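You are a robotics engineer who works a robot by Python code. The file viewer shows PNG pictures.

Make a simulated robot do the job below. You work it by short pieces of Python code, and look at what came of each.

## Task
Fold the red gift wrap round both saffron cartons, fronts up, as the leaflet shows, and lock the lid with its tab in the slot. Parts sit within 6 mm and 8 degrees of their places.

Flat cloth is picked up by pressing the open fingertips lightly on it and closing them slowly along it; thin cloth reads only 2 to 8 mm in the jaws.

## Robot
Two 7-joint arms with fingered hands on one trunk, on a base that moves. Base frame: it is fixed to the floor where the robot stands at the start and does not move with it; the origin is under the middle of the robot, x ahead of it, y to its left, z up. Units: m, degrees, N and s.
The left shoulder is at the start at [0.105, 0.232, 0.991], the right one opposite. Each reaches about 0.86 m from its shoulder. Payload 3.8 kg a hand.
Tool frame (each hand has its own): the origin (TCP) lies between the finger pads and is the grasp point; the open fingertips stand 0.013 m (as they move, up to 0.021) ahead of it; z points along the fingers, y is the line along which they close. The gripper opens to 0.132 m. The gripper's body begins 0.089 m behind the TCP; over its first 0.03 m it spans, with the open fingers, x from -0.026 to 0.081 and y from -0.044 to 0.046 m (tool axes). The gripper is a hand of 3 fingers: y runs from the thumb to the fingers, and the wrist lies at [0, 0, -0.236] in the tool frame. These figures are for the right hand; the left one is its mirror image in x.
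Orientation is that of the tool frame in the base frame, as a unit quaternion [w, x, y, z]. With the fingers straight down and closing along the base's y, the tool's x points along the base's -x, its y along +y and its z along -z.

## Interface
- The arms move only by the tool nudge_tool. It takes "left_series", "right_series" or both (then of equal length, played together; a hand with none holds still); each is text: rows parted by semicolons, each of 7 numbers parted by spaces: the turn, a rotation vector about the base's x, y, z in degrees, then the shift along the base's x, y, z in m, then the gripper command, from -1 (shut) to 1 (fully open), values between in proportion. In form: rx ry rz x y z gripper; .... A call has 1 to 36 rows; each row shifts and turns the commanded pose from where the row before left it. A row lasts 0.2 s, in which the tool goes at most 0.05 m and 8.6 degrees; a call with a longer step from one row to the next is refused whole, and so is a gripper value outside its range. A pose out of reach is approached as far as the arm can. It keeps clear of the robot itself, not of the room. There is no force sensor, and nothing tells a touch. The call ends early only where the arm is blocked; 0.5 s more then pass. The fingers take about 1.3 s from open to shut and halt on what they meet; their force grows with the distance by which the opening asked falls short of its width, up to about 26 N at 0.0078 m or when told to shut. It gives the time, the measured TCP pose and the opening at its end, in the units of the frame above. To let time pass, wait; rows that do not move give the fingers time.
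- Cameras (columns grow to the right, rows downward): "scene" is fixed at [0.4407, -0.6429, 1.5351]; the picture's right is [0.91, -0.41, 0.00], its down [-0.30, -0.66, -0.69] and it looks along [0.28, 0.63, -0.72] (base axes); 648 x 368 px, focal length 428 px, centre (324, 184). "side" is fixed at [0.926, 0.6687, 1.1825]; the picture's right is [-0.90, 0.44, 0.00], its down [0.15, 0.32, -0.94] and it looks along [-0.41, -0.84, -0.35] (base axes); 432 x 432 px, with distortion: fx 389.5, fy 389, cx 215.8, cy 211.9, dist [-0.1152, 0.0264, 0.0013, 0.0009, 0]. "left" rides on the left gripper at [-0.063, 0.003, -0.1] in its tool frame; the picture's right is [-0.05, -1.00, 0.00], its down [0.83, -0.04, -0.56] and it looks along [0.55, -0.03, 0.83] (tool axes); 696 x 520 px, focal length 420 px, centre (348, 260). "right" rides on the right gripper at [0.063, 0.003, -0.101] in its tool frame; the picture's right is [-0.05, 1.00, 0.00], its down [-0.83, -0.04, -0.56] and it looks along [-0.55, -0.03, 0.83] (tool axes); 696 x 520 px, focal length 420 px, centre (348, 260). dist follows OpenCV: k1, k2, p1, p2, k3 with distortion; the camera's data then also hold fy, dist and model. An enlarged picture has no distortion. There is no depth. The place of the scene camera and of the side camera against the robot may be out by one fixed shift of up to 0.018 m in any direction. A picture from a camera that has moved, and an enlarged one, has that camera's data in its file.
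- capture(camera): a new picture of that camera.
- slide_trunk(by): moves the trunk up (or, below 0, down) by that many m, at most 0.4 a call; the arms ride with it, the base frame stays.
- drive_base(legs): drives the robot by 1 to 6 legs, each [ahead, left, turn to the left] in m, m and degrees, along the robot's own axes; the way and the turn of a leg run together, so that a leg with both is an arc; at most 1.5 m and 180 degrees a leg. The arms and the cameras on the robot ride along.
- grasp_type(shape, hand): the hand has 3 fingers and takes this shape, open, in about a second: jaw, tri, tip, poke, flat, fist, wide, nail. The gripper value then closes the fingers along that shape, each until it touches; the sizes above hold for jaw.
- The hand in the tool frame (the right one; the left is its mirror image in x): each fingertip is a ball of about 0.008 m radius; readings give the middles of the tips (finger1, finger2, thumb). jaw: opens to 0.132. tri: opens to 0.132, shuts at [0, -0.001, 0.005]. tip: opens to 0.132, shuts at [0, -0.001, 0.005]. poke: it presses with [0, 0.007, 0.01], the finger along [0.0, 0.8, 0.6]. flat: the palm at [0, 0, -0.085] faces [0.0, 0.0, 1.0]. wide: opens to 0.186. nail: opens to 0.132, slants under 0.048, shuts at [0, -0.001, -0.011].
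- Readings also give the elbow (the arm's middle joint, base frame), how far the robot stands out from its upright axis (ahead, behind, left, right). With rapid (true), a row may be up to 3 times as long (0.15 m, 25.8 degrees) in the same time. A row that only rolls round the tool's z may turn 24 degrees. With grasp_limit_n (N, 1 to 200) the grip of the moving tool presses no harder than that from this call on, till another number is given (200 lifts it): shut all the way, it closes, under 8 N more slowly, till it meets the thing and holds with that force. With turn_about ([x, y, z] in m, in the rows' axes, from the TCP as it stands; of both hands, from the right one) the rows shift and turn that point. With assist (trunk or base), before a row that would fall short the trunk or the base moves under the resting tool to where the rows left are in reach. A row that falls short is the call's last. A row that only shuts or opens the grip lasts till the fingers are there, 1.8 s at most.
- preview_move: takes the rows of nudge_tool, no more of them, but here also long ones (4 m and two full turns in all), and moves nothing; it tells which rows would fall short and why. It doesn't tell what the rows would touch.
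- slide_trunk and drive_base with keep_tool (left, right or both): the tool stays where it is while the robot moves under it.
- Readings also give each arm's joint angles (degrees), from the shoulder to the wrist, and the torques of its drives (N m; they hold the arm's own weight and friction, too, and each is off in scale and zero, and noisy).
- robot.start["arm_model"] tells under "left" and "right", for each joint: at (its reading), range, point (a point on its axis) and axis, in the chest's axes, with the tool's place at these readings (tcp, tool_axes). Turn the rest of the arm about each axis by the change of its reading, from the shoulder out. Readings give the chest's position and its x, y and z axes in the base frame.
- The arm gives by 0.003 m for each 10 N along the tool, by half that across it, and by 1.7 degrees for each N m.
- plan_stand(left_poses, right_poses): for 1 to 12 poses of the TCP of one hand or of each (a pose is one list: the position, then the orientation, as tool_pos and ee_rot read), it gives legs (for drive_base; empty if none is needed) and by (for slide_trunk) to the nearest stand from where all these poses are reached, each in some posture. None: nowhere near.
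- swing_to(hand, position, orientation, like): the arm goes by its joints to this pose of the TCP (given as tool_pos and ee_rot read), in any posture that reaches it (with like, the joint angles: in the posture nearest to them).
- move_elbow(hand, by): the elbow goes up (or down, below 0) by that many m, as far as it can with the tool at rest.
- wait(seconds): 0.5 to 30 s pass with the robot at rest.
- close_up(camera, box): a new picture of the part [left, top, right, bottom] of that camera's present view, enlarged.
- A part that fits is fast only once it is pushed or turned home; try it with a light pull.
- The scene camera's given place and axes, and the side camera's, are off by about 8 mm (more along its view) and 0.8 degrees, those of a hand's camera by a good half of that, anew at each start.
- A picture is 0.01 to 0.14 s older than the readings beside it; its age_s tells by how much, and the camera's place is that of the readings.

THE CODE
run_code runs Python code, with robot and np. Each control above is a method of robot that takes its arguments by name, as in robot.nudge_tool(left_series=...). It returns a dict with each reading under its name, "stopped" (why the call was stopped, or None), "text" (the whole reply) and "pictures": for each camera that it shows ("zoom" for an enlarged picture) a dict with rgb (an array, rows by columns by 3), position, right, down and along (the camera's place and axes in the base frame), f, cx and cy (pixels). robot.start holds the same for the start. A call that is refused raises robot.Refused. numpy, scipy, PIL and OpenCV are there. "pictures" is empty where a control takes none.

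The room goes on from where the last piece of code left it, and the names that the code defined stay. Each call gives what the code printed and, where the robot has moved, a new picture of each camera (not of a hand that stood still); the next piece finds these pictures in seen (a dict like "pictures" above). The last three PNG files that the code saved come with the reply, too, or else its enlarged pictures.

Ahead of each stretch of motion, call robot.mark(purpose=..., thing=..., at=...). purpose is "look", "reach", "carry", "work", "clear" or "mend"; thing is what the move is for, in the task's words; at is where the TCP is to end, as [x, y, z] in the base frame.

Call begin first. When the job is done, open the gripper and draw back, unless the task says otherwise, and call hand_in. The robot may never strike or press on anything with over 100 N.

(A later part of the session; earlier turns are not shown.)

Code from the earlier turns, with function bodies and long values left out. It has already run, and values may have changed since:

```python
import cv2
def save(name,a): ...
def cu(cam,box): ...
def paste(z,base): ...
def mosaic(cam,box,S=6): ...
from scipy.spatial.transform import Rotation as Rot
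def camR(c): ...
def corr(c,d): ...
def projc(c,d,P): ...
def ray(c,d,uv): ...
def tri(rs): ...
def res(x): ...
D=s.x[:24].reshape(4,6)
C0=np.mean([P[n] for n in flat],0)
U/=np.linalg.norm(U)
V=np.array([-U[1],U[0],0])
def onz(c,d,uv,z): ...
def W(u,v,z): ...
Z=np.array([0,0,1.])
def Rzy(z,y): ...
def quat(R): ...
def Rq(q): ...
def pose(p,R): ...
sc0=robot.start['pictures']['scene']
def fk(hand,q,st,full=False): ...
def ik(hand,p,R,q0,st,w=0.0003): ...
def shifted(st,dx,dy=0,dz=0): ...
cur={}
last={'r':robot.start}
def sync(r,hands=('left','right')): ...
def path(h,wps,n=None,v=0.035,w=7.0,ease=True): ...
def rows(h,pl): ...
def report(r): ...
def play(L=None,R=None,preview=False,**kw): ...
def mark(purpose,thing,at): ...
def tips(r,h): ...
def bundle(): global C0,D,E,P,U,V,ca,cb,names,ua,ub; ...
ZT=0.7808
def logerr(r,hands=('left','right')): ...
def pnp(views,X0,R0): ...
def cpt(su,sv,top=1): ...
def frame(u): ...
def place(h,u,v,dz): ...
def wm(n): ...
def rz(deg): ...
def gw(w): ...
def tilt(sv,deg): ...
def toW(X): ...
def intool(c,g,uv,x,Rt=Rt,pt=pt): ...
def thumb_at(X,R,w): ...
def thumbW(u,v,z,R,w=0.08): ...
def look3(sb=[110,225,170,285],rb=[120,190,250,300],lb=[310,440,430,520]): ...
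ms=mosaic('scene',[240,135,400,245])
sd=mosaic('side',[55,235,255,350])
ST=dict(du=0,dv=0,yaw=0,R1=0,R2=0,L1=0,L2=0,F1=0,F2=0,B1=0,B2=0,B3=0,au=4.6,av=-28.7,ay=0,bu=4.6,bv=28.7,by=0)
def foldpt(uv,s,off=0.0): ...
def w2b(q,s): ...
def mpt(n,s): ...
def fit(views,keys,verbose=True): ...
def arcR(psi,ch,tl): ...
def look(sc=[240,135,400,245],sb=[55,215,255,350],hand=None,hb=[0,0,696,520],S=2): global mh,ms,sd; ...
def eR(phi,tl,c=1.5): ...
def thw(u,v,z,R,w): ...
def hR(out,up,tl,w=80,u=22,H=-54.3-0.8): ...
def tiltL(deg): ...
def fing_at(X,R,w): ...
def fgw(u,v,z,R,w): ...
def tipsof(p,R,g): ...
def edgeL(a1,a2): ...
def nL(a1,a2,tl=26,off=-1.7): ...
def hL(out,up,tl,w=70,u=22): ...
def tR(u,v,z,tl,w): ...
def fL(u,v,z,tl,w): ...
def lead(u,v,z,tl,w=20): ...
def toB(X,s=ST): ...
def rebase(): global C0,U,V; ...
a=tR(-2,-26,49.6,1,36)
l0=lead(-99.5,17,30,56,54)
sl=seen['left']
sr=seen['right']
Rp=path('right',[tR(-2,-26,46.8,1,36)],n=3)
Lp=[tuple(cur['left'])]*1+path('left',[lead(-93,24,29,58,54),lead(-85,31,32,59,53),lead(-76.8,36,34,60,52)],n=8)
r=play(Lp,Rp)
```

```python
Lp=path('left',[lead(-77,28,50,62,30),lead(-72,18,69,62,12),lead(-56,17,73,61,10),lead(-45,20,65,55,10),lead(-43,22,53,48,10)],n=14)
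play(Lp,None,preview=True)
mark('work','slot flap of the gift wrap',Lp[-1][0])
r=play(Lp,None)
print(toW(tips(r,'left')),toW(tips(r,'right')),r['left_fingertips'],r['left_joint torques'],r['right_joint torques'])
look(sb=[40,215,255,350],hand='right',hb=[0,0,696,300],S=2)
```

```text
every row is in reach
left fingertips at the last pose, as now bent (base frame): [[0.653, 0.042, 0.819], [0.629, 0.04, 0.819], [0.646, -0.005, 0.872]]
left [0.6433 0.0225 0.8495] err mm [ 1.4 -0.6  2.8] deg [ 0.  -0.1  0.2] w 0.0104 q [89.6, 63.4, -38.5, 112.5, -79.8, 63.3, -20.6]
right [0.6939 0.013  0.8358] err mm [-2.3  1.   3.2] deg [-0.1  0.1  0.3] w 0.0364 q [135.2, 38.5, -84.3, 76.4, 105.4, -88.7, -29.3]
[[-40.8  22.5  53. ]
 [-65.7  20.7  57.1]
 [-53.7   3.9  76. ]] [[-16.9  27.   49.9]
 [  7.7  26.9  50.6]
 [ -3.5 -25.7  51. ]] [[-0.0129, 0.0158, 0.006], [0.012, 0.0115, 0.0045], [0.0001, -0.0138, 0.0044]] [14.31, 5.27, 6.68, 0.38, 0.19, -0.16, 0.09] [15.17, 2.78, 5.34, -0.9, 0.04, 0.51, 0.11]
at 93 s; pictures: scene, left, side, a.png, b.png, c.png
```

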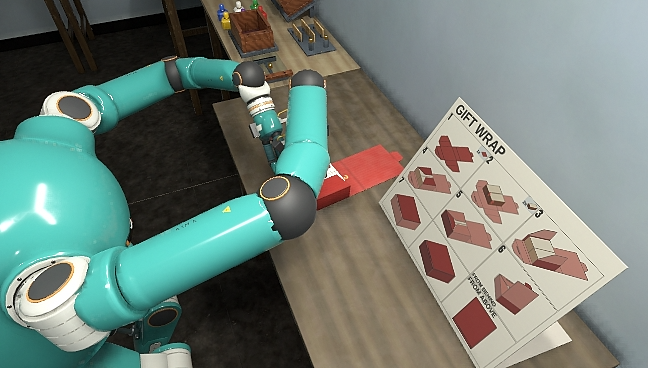

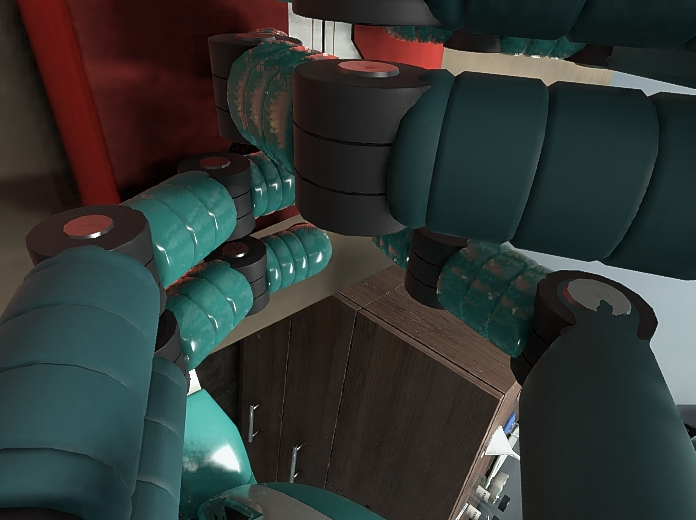

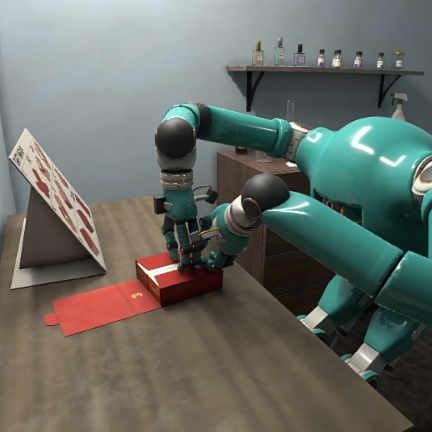

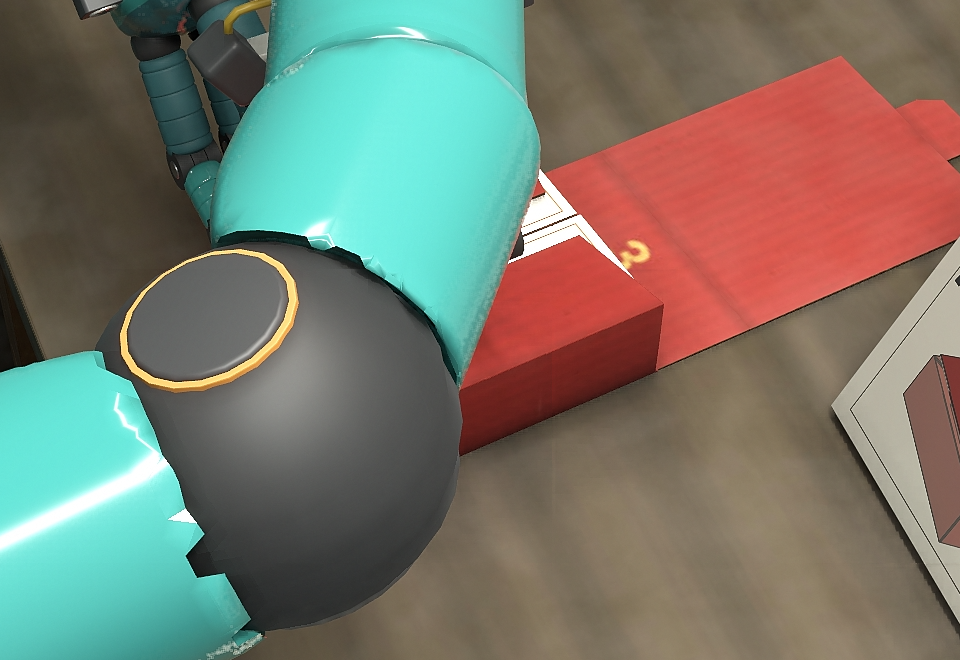

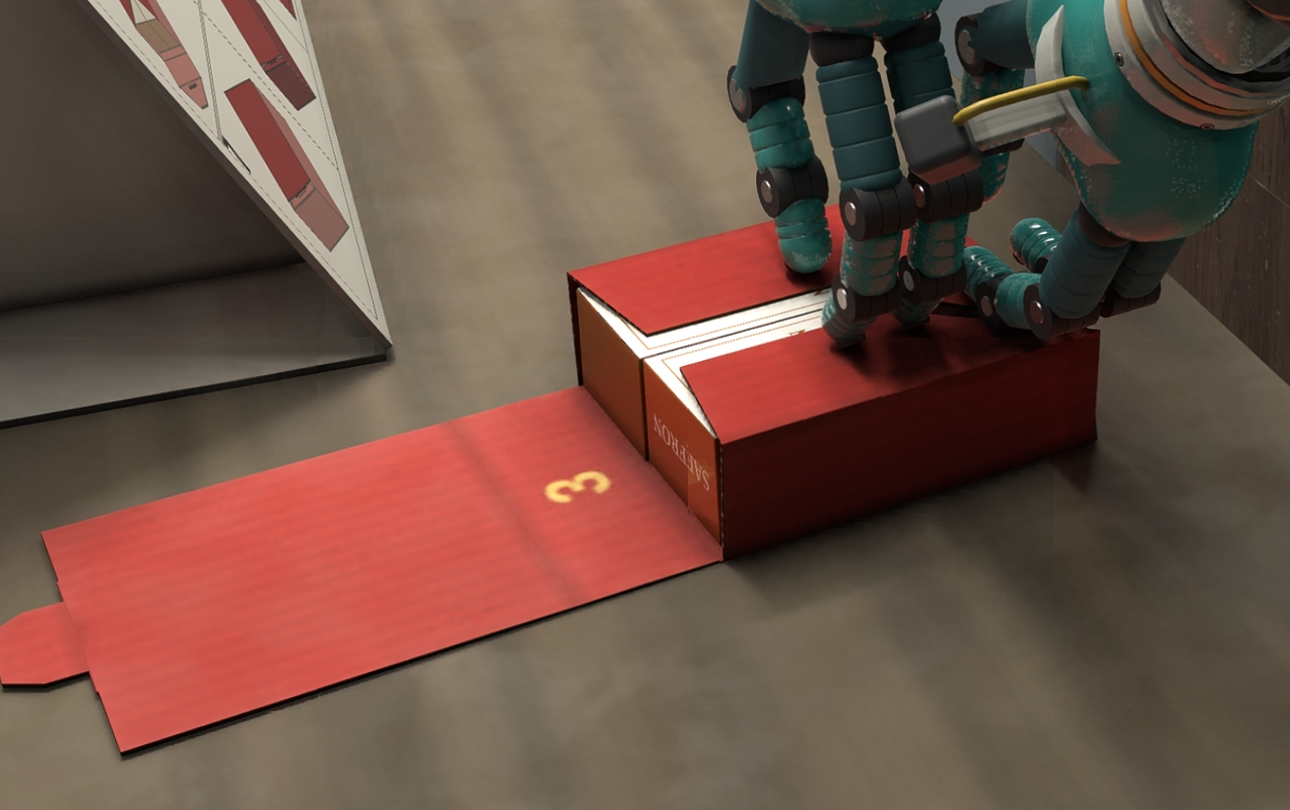

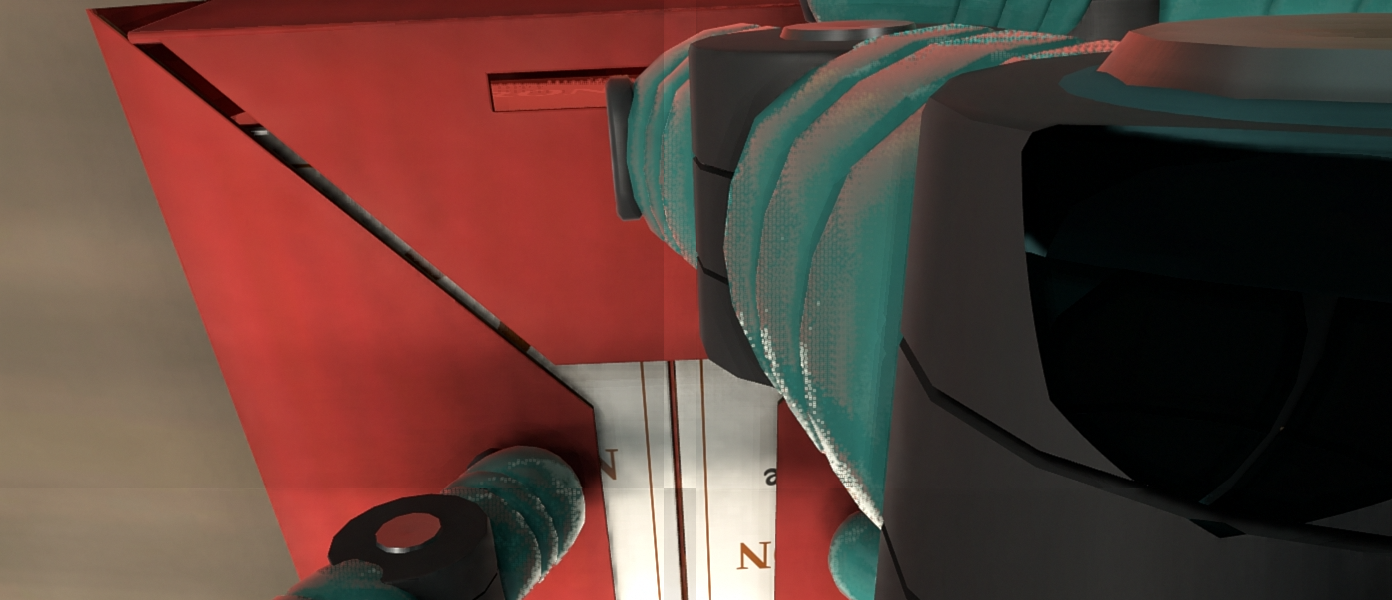

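```python
Lp=path('left',[lead(-52,38,66,52,10),lead(-50,80,76,52,16),lead(10,128,70,50,30)],n=10)
mark('reach','lid of the gift wrap',Lp[-1][0])
r=play(Lp,None)
look(sb=[40,215,255,350],hand='right',hb=[0,0,696,300],S=2)
```

```text
left [0.6875 0.1271 0.8724] err mm [ 2.7 -0.7  0.8] deg [ 0.  -0.1 -0.1] w 0.0298 q [83.5, 71.2, -28.5, 100.2, -65.4, 71.4, -40.6]
right [0.694  0.0131 0.8358] err mm [-2.2  1.1  3.2] deg [-0.1  0.1  0.3] w 0.036 q [135.2, 38.5, -84.3, 76.4, 105.4, -88.7, -29.3]
at 95 s; pictures: scene, left, side, a.png, b.png, c.png
```

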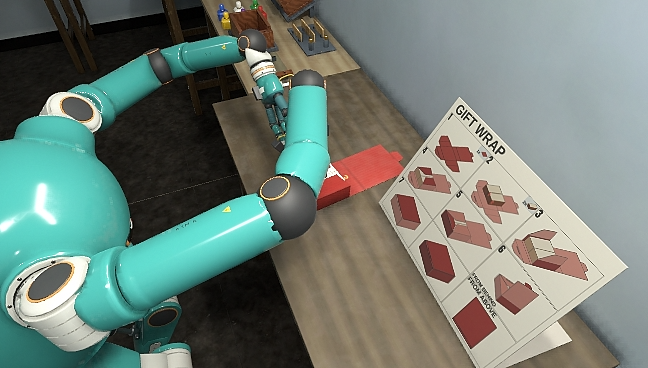

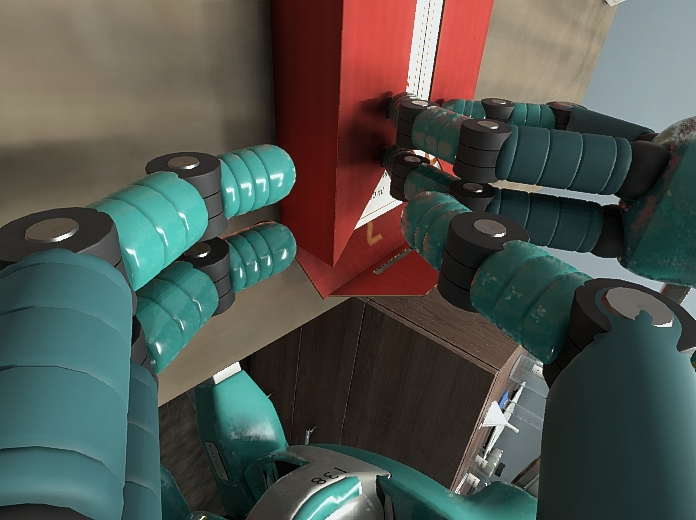

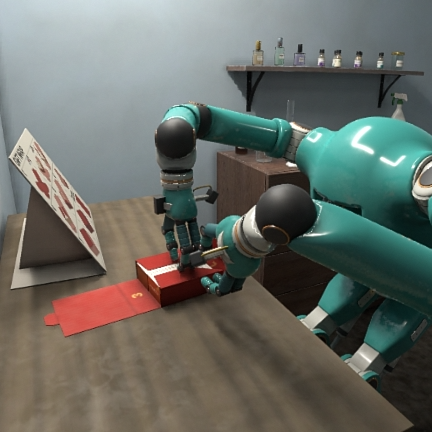

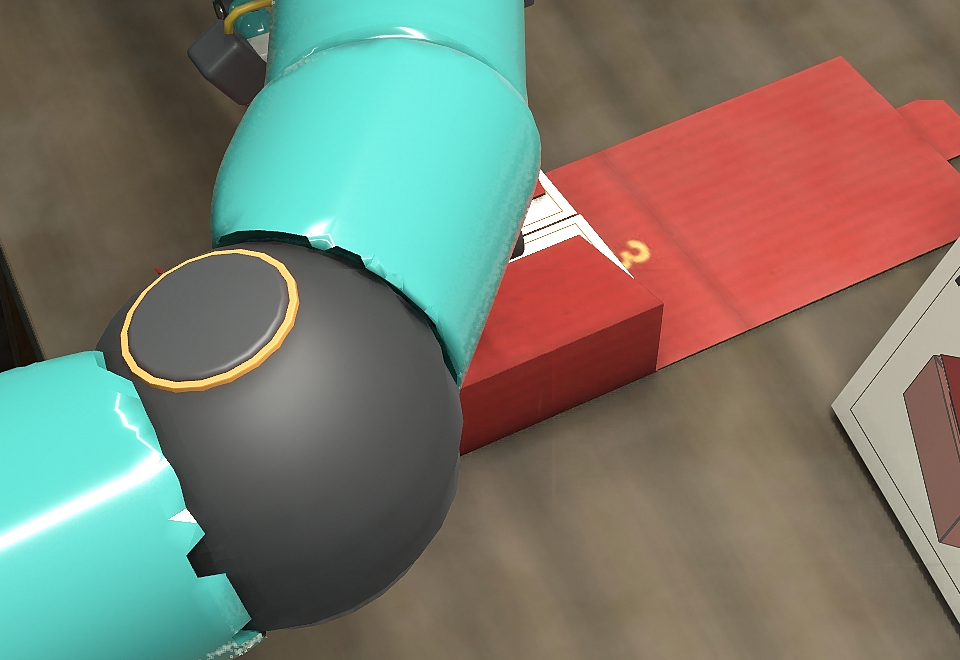

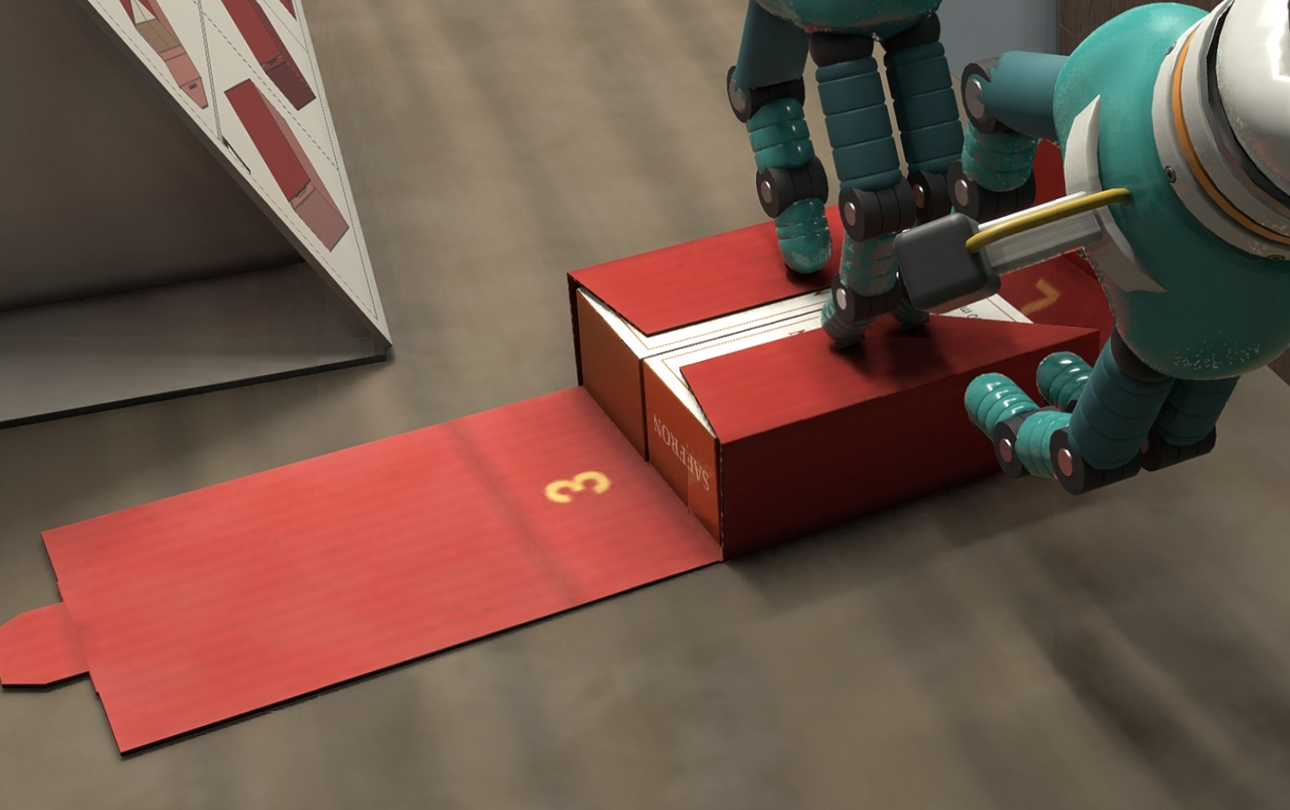

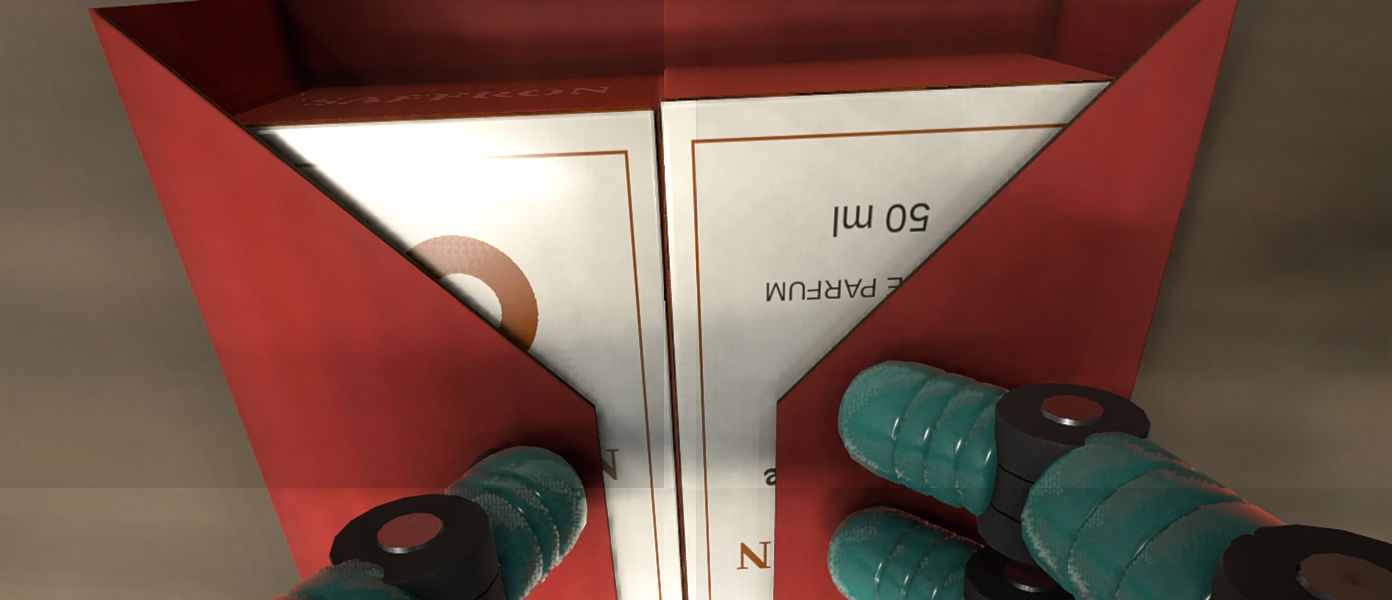

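```python
sl=seen['left']; ST.update(F1=50,F2=45)
m=mosaic('left',[280,200,460,320],S=5); save('a.png',m['rgb'])
fit([(ms,0,dict(lidL=(841,56),BR=(657,371),RwBo=(663,305),RtBo=(578,236),FwL=(155,268))),
     (sd,1,dict(lidL=(122,751),lidR=(41,531),BL=(723,559),BR=(580,386),RtBo=(647,333),RwBo=(567,273),LtBo=(681,366),LwBo=(724,443),LwFo=(1100,330))),
     (mh,2,dict(RwFo=(88,9),RtFo=(594,407),LtFo=(778,403),aFL=(654,109),bFR=(661,101))),
     (sl,3,dict(FwL=(324,297),FtL=(424,295),sLi=(374,272),LwFo=(333,265)))],['du','dv','yaw','R1','R2','L1','L2','F1','F2','au','av','bu','bv'])
```

```text
{'du': 1.0, 'dv': -1.2, 'yaw': -0.2, 'R1': 84.8, 'R2': 97.5, 'L1': 86.5, 'L2': 95.3, 'F1': 48.8, 'F2': 40.1, 'au': 5.2, 'av': -30.7, 'bu': 4.7, 'bv': 25.4} rms 1.33
{'RwBo': [1, 4]}
{}
{'RwFo': [4, 5], 'RtFo': [1, 6], 'LtFo': [-2, 5]}
{}
at 95 s; pictures: a.png
```

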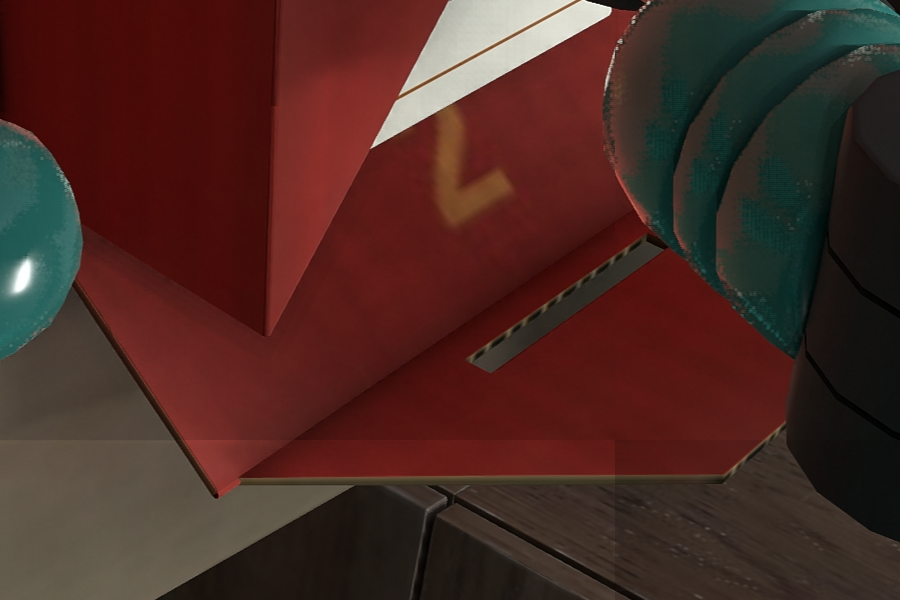

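```python
rebase()
print('far edge',[np.round(onz(sc0,D[0],uv,ZT),3).tolist() for uv in [(361,69),(420,137),(577,310),(620,364)]])
m=mosaic('scene',[340,50,460,200],S=4); save('a.png',m['rgb'])
r=last['r']
def near(u,v,z,tl,w=65,pitch=0):
    R=Rot.from_rotvec(-V*np.radians(pitch)).as_matrix()@tiltL(tl)
    X=W(u/1000,v/1000,ZT+z/1000); return (X-R@np.array([0.012,w/2000+0.0079,0.005]),R,gw(w/1000))
a=near(266,0,9,50,65,3); print(toW(tipsof(*a)),a[0],a[0]+a[1]@[-0.081,0,-0.1],a[0]+a[1]@[0,0,-0.236])
for dx in (0.08,0.11,0.14):
    s2=shifted(r,dx); print('dx',dx)
    q=np.array([110,80,-70,100,-65,45,-35.])
    for a in (near(275,0,9,50,65,3),near(180,20,130,55),near(40,25,92,50,10),near(0,25,55,35,10)):
        q,e,er=ik('left',a[0],a[1],q,s2); print(np.round(q),round(e,4),round(er,1))
    q=np.array(r['right_joint angles'])
    for a in (tR(-8,-26,50,1,36),tR(-100,0,30,55,20)):
        q,e,er=ik('right',a[0],a[1],q,s2); print('R',np.round(q),round(e,4),round(er,1))
```

```text
frame [0.6994 0.0104 0.7819] 5.444068612681143
far edge [[1.059, 0.454, 0.781], [1.048, 0.077, 0.781], [1.042, -0.483, 0.781], [1.031, -0.59, 0.781]]
[[266.    0.1   8.9]
 [290.    0.1  10.2]
 [274.7 -51.9  72.2]] [0.9764 0.0145 0.8245] [1.0463 0.0982 0.893 ] [0.9514 0.1938 0.976 ]
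dx 0.08
[122.  28. -83.  11. -34.  71. -84.] 0.0032 4.1
[129.  57. -83.  62. -32.  62. -62.] 0.0 0.0
[131.  77. -91. 107. -44.  41. -45.] 0.0 0.0
[ 141.   72. -101.  114.  -59.   44.  -25.] 0.0 0.0
R [136.  45. -83.  98. 106. -86. -13.] 0.0 0.0
R [105.  77. -70. 133. 112. -33. -29.] 0.0 0.0
dx 0.11
[116.  36. -63.  31. -55.  71. -74.] 0.0 0.0
[117.  60. -61.  73. -51.  64. -49.] 0.0 0.0
[111.  77. -64. 114. -60.  48. -30.] 0.0 0.0
[118.  73. -71. 121. -74.  56. -12.] 0.0 0.0
R [137.  46. -83. 105. 107. -85.  -8.] 0.0 0.0
R [107.  79. -74. 139. 106. -29. -21.] 0.0 0.0
dx 0.14
[113.  46. -65.  52. -55.  63. -64.] 0.0 0.0
[116.  65. -61.  83. -51.  60. -45.] 0.0 0.0
[111.  81. -65. 121. -62.  45. -25.] 0.0 0.0
[119.  75. -71. 127. -76.  55.  -6.] 0.0 0.0
R [138.  46. -83. 111. 107. -83.  -2.] 0.0 0.0
R [ 84.  73. -47. 144.  93. -44.  -9.] 0.0 0.0
at 95 s; pictures: a.png
```

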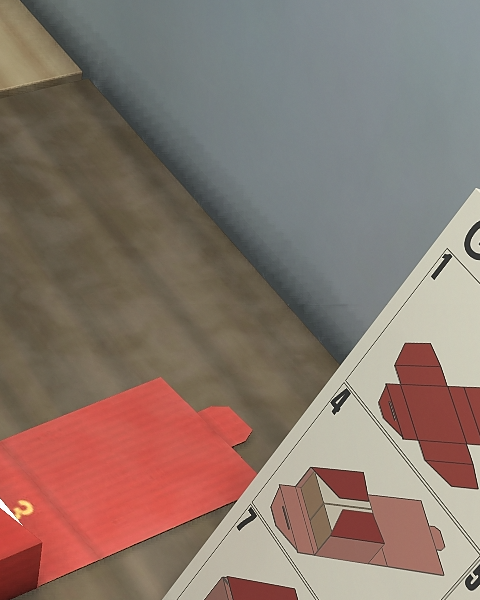

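```python
def RL(tl,yaw=0,pitch=0):
    """left hand, thumb low and outward, pointing to -V"""
    return rz(yaw)@Rot.from_rotvec(-V*np.radians(pitch)).as_matrix()@tilt(1,tl)
def tL(u,v,z,tl,w=80,yaw=0,pitch=0): return thw(u,v,z,RL(tl,yaw,pitch),w)
a=tL(268,0,10,58,80,-8); print(toW(tipsof(*a)),toW(a[0]+a[1]@[-0.081,0,-0.1]),a[0]+a[1]@[0.047,0,-0.11],a[0]+a[1]@[0,0,-0.236])
for dx in (0.11,0.13,0.15):
    s2=shifted(r,dx); print('dx',dx)
    q=np.array([110,80,-70,100,-65,45,140.])
    for a in (tL(275,0,10,58,80,-8),tL(225,0,10,58),tL(180,20,130,55),tL(40,25,92,50,10),tL(0,25,55,35,10)):
        q,e,er=ik('left',a[0],a[1],q,s2); print(np.round(q),round(e,4),round(er,1))
a=tL(272,30,40,58,80,-8)
Rr=Rot.from_matrix(cur['left'][1].T@a[1]).as_rotvec(); print(np.degrees(Rr))
print(robot.preview_move(left_series='; '.join([' '.join('%.3f'%x for x in np.r_[cur['left'][1][:,2]*s_,0,0,0,0]) for s_ in (30,)]))['text'])
print([x for x in r['text'].split('\n') if 'allow' in x])
for dq in (20,):
    q=np.array(r['left_joint angles']); p0,R0=fk('left',q,r); q[6]+=dq; p1,R1=fk('left',q,r); print(np.degrees(Rot.from_matrix(R0.T@R1).as_rotvec()))
```

```text
[[272.7 -52.9  91.8]
 [248.9 -49.5  91.8]
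 [268.   -0.2  10.3]] [[196.5  73.4 106.8]] [1.0163 0.1049 0.8929] [0.9741 0.2137 0.9596]
dx 0.11
[120.  29. -77.  11. -30.  82.  90.] 0.0016 2.1
[116.  54. -80.  63. -32.  53. 109.] 0.0 0.0
[129.  64. -82.  77. -35.  56. 125.] 0.0 0.0
[131.  81. -91. 117. -49.  37. 143.] 0.0 0.0
[141.  75. -99. 123. -65.  42. 164.] 0.0 0.0
dx 0.13
[113.  37. -59.  31. -48.  78. 100.] 0.0 0.0
[105.  54. -60.  71. -52.  56. 121.] 0.0 0.0
[116.  64. -60.  83. -52.  61. 137.] 0.0 0.0
[110.  80. -64. 121. -63.  45. 156.] 0.0 0.0
[130.  76. -85. 127. -72.  48. 172.] 0.0 0.0
dx 0.15
[110.  44. -60.  46. -47.  73. 105.] 0.0 0.0
[104.  57. -62.  78. -52.  52. 124.] 0.0 0.0
[116.  67. -61.  89. -52.  58. 140.] 0.0 0.0
[111.  82. -65. 126. -64.  43. 159.] 0.0 0.0
[ 145.   77. -103.  131.  -69.   39.  172.] 0.0 0.0
[ -10.1146   12.2007 -174.478 ]
every row is in reach
left fingertips at the last pose, as now bent (base frame): [[0.707, 0.133, 0.858], [0.686, 0.14, 0.85], [0.676, 0.109, 0.886]]
["left joints allow a turn about the tool's z of: [130.0, -230.0]"]
[ -0.      -0.0001 -20.    ]
at 95 s; pictures: scene, side
```

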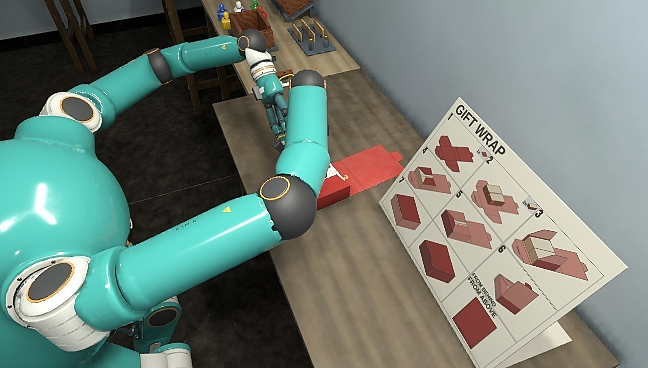

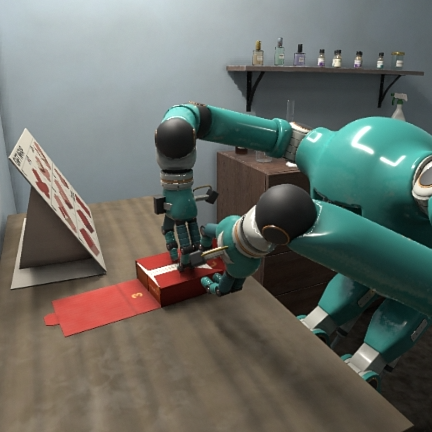

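```python
rb=last['r']; a=tL(273,0,17,58,80,-8)
mark('reach','tab of the gift wrap',a[0])
r=robot.drive_base(legs=[[0.135,0,0]],keep_tool='right'); last['r']=r
print(r['stopped'],r['robot x, y, heading'],r['chest position'],r['left_tool_pos'],rb['left_tool_pos'],r['right_tool_pos'],rb['right_tool_pos'])
cur['left'][0]=cur['left'][0]+(np.array(r['left_tool_pos'])-np.array(rb['left_tool_pos']))
R0=cur['left'][1]; p0=cur['left'][0]
def rollz(R,deg): return R@Rot.from_rotvec([0,0,np.radians(deg)]).as_matrix()
Rm=Rot.from_matrix(R0)*Rot.from_rotvec(Rot.from_matrix(R0.T@rollz(a[1],175)).as_rotvec()*0.5)
wp=[(p0+(a[0]-p0)*0.3+Z*0.015,rollz(R0,-58),gw(0.04)),(p0+(a[0]-p0)*0.72+Z*0.025,rollz(Rm.as_matrix(),-120),gw(0.06)),(a[0]+Z*0.012,rollz(a[1],12),gw(0.078)),a]
Lp=path('left',wp,n=26)
print(np.array([toW(tipsof(*x)).ravel() for x in Lp])[::3])
play(Lp,None,preview=True)
```

```text
None [0.266, 0.0007, 0.1] [0.3252, 0.0008, 0.9834] [0.8209, 0.1257, 0.8719] [0.6875, 0.1271, 0.8724] [0.6954, 0.0131, 0.8355] [0.694, 0.0131, 0.8358]
[[117.5 114.5  69.7 141.5 114.8  69.4 130.4  85.  105.6]
 [121.6 103.7  74.3 144.6 108.1  69.2 147.   75.9 108.3]
 [131.1  83.3  82.9 149.4  93.3  71.1 174.7  62.5 108.6]
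 [145.3  59.4  91.9 155.8  73.1  75.3 203.1  50.  103.3]
 [165.6  32.1 101.9 166.5  47.1  83.1 232.   36.6  93.3]
 [192.6   3.3 112.4 183.7  17.   94.8 256.6  23.9  79.8]
 [227.  -26.3 119.  210.  -15.4 106.1 276.4   9.5  61.6]
 [263.7 -50.5 113.3 241.4 -43.8 107.6 285.   -2.9  35.6]
 [276.8 -52.8 100.1 253.1 -49.3  99.7 273.8  -0.3  18.5]]
every row is in reach
left fingertips at the last pose, as now bent (base frame): [[0.961, -0.002, 0.859], [0.985, -0.003, 0.859], [0.974, 0.024, 0.82]]
at 98 s; pictures: scene, left, side
```

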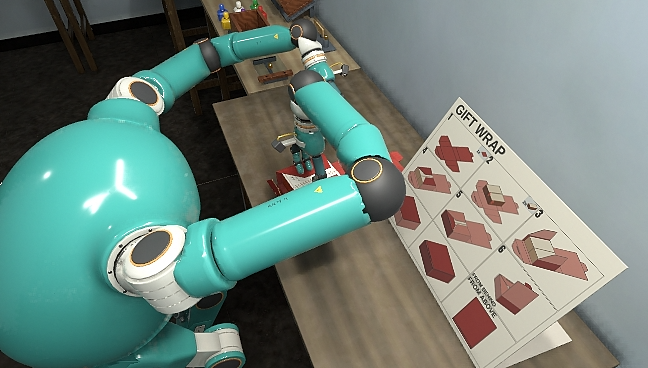

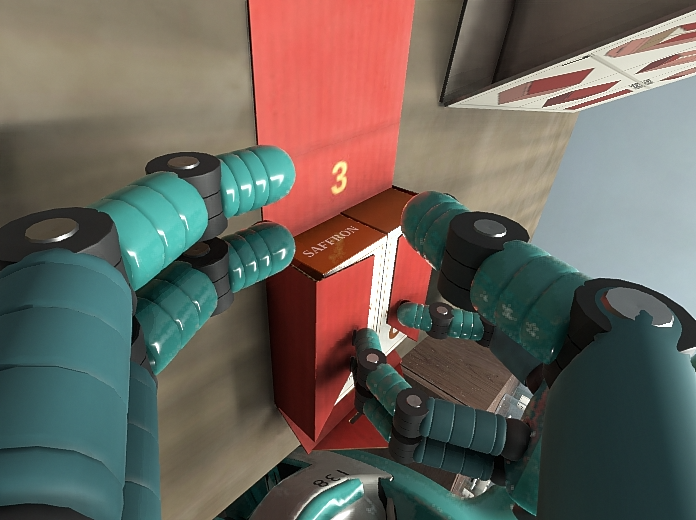

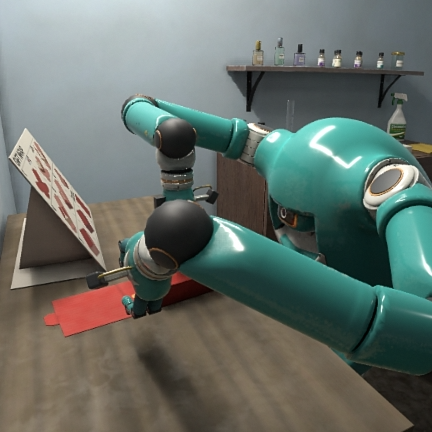

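```python
cams_=np.array([x[0]+x[1]@[-0.085,0,-0.1] for x in Lp]); print(cams_[:,0].max(),cams_[:,2].min())
r=play(Lp,None); logerr(r,['left'])
print(toW(tips(r,'left')),r['left_fingertips'],r['left_joint torques'])
sd=mosaic('side',[20,250,140,350]); save('a.png',sd['rgb'])
ms=mosaic('scene',[330,125,430,200]); save('b.png',ms['rgb'])
```

```text
0.9032187853809088 0.8716492194655007
left [0.9737 0.0149 0.8421] err mm [3.5 0.6 0.5] deg [-0.1  0.   0. ] w 0.0798 q [112.5, 37.6, -55.3, 32.7, -51.3, 79.1, 101.5]
right [0.6952 0.0131 0.8359] err mm [-1.   1.1  3.3] deg [-0.1 -0.1  0.3] w 0.0359 q [136.9, 45.4, -81.9, 108.3, 106.5, -84.7, -4.1]
[[257.2 -49.7  98.1]
 [281.4 -53.   98.2]
 [276.5   0.5  17.8]] [[-0.0123, 0.0472, 0.0061], [0.0121, 0.0472, 0.006], [-0.0001, -0.0487, 0.0042]] [23.21, 4.42, 4.67, 1.59, 0.79, -0.16, 0.11]
at 104 s; pictures: scene, left, side, a.png, b.png
```

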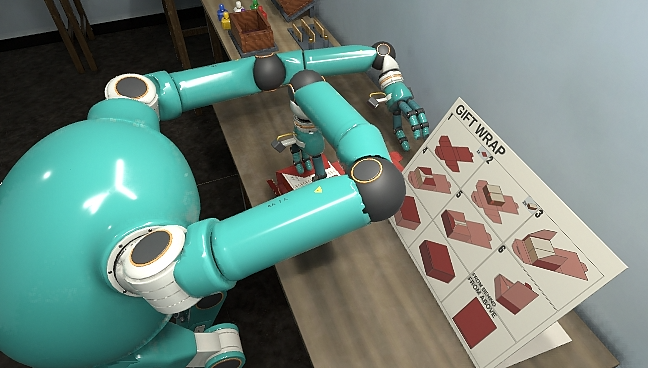

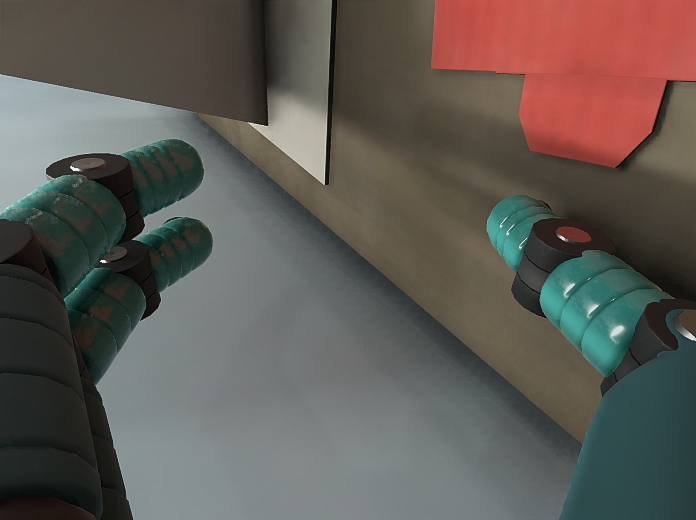

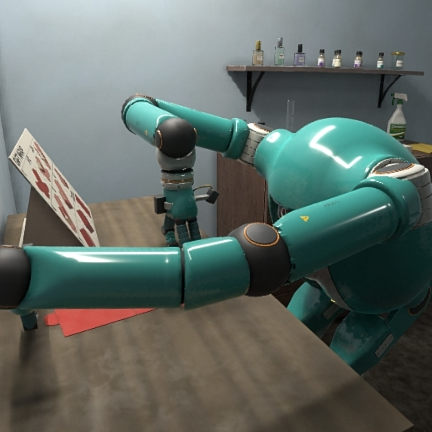

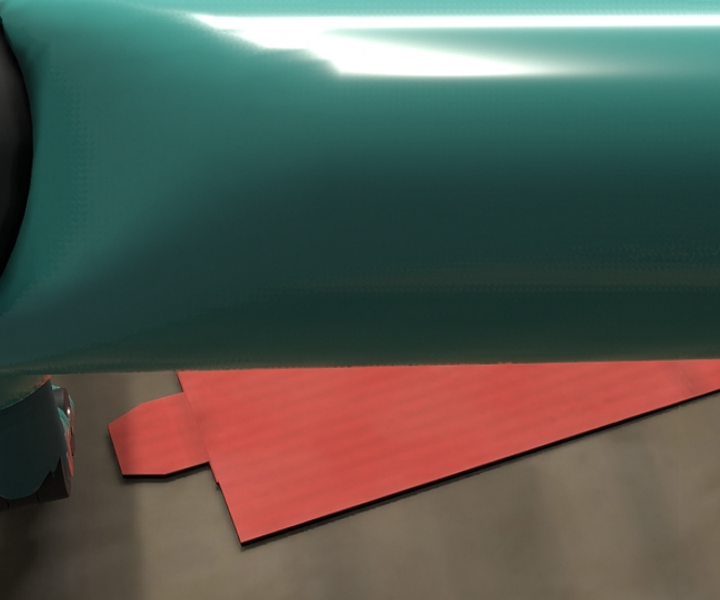

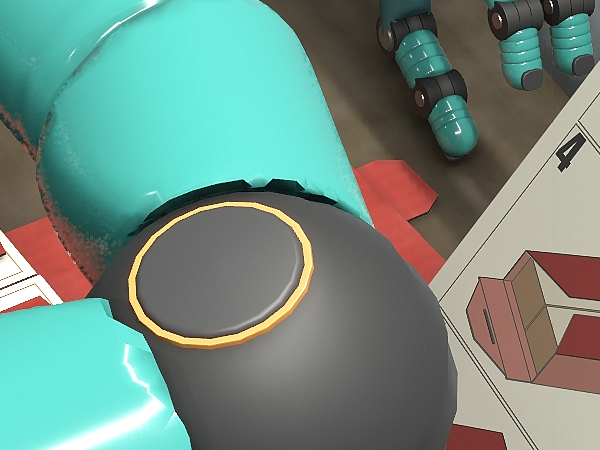

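```python
sl=seen['left']; r=last['r']
fit([(sd,1,dict(lidL=(241,542),tL=(124,473),tR=(107,426),t0L=(208,462),t0R=(185,392))),(ms,0,dict(tL=(400,159),tR=(438,196),t1R=(429,212)))],['du','dv','yaw'])
print('tab tip',toW(mpt('tL',ST)),toW(mpt('tR',ST)),'hinge',toW(mpt('t0L',ST)))
for n,uv in dict(tR=(529,150),tL=(617,167),t0R=(524,74),t0L=(667,80),lidR=(432,69)).items(): print(n,toW(onz(sl,D[3],uv,C0[2])),toW(mpt(n,ST)))
print('ball scene',projc(ms,D[0],tips(r,'left')[2]),[toW(onz(ms,D[0],(457,137),ZT+z)) for z in (0.016,0.018)])
print('ball in hand cam',projc(sl,D[3],tips(r,'left')[2]))
m=mosaic('left',[470,120,640,280]); save('a.png',m['rgb'])
```

```text
{'du': 0.6, 'dv': -0.0, 'yaw': 0.1} rms 1.46
{}
{'tL': [3, 2]}
tab tip [[261.1  13.6   1.8]] [[261.1 -12.4   1.8]] hinge [[239.1  19.5   1.7]]
tR [[259.2 -11.4   1.1]] [[261.1 -12.4   1.8]]
tL [[259.   15.6   1.1]] [[261.1  13.6   1.8]]
t0R [[237.6 -17.4   1.1]] [[239.2 -18.5   1.7]]
t0L [[237.6  21.3   1.1]] [[239.1  19.5   1.7]]
lidR [[237.2 -57.8   1.1]] [[239.  -59.3   1.7]]
ball scene [[454.5132 139.4491]] [array([[279.8,   2.7,  16. ]]), array([[278.2,   1. ,  18. ]])]
ball in hand cam [[516.8364 224.8575]]
at 104 s; pictures: a.png
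```

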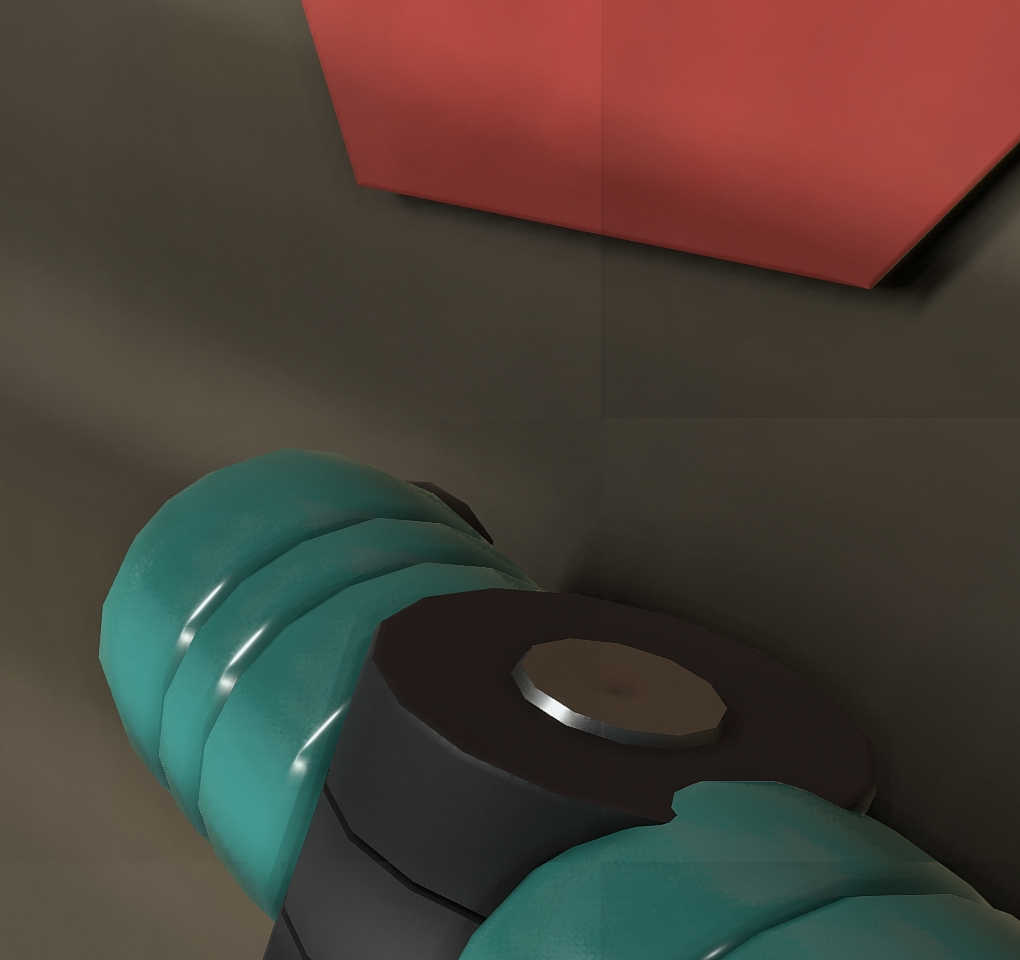

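```python
cur['left'][0]=cur['left'][0]+U*0.005
Lp=path('left',[tL(270.5,2,8.0,58,80,-8)],n=3)
c0=list(cur['left']); cur['left']=list(Lp[-1]); Lp+=path('left',[tL(262.5,2,8.0,58,80,-8)],n=4); cur['left']=c0
mark('work','tab of the gift wrap',Lp[-1][0])
r=play(Lp,None)
print(toW(tips(r,'left')),r['left_fingertips'],r['left_joint torques'])
def lookT():
    global sd,ms,mh
    sd=mosaic('side',[20,290,100,350]); save('a.png',cv2.resize(sd['rgb'],None,fx=2,fy=2,interpolation=cv2.INTER_CUBIC))
    ms=mosaic('scene',[375,130,425,175]); save('b.png',cv2.resize(ms['rgb'],None,fx=3,fy=3,interpolation=cv2.INTER_CUBIC))
    mh=mosaic('left',[440,90,660,280],S=4); save('c.png',mh['rgb'])
lookT()
```

```text
left [0.9589 0.0154 0.8342] err mm [-0.6  0.1  1.6] deg [ 0.2 -0.4 -0.3] w 0.0802 q [108.7, 42.1, -55.1, 44.4, -51.5, 74.5, 105.2]
right [0.6952 0.0131 0.8359] err mm [-1.   1.1  3.3] deg [-0.1 -0.1  0.3] w 0.0359 q [137.0, 45.4, -81.9, 108.3, 106.5, -84.7, -4.1]
[[242.1 -47.8  90. ]
 [266.2 -51.3  90.2]
 [262.2   2.5  10. ]] [[-0.0123, 0.0472, 0.0061], [0.0121, 0.0472, 0.006], [-0.0001, -0.0487, 0.0042]] [22.66, 3.89, 5.75, 2.05, 1.16, 0.3, 0.34]
at 106 s; pictures: scene, left, side, a.png, b.png, c.png
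```

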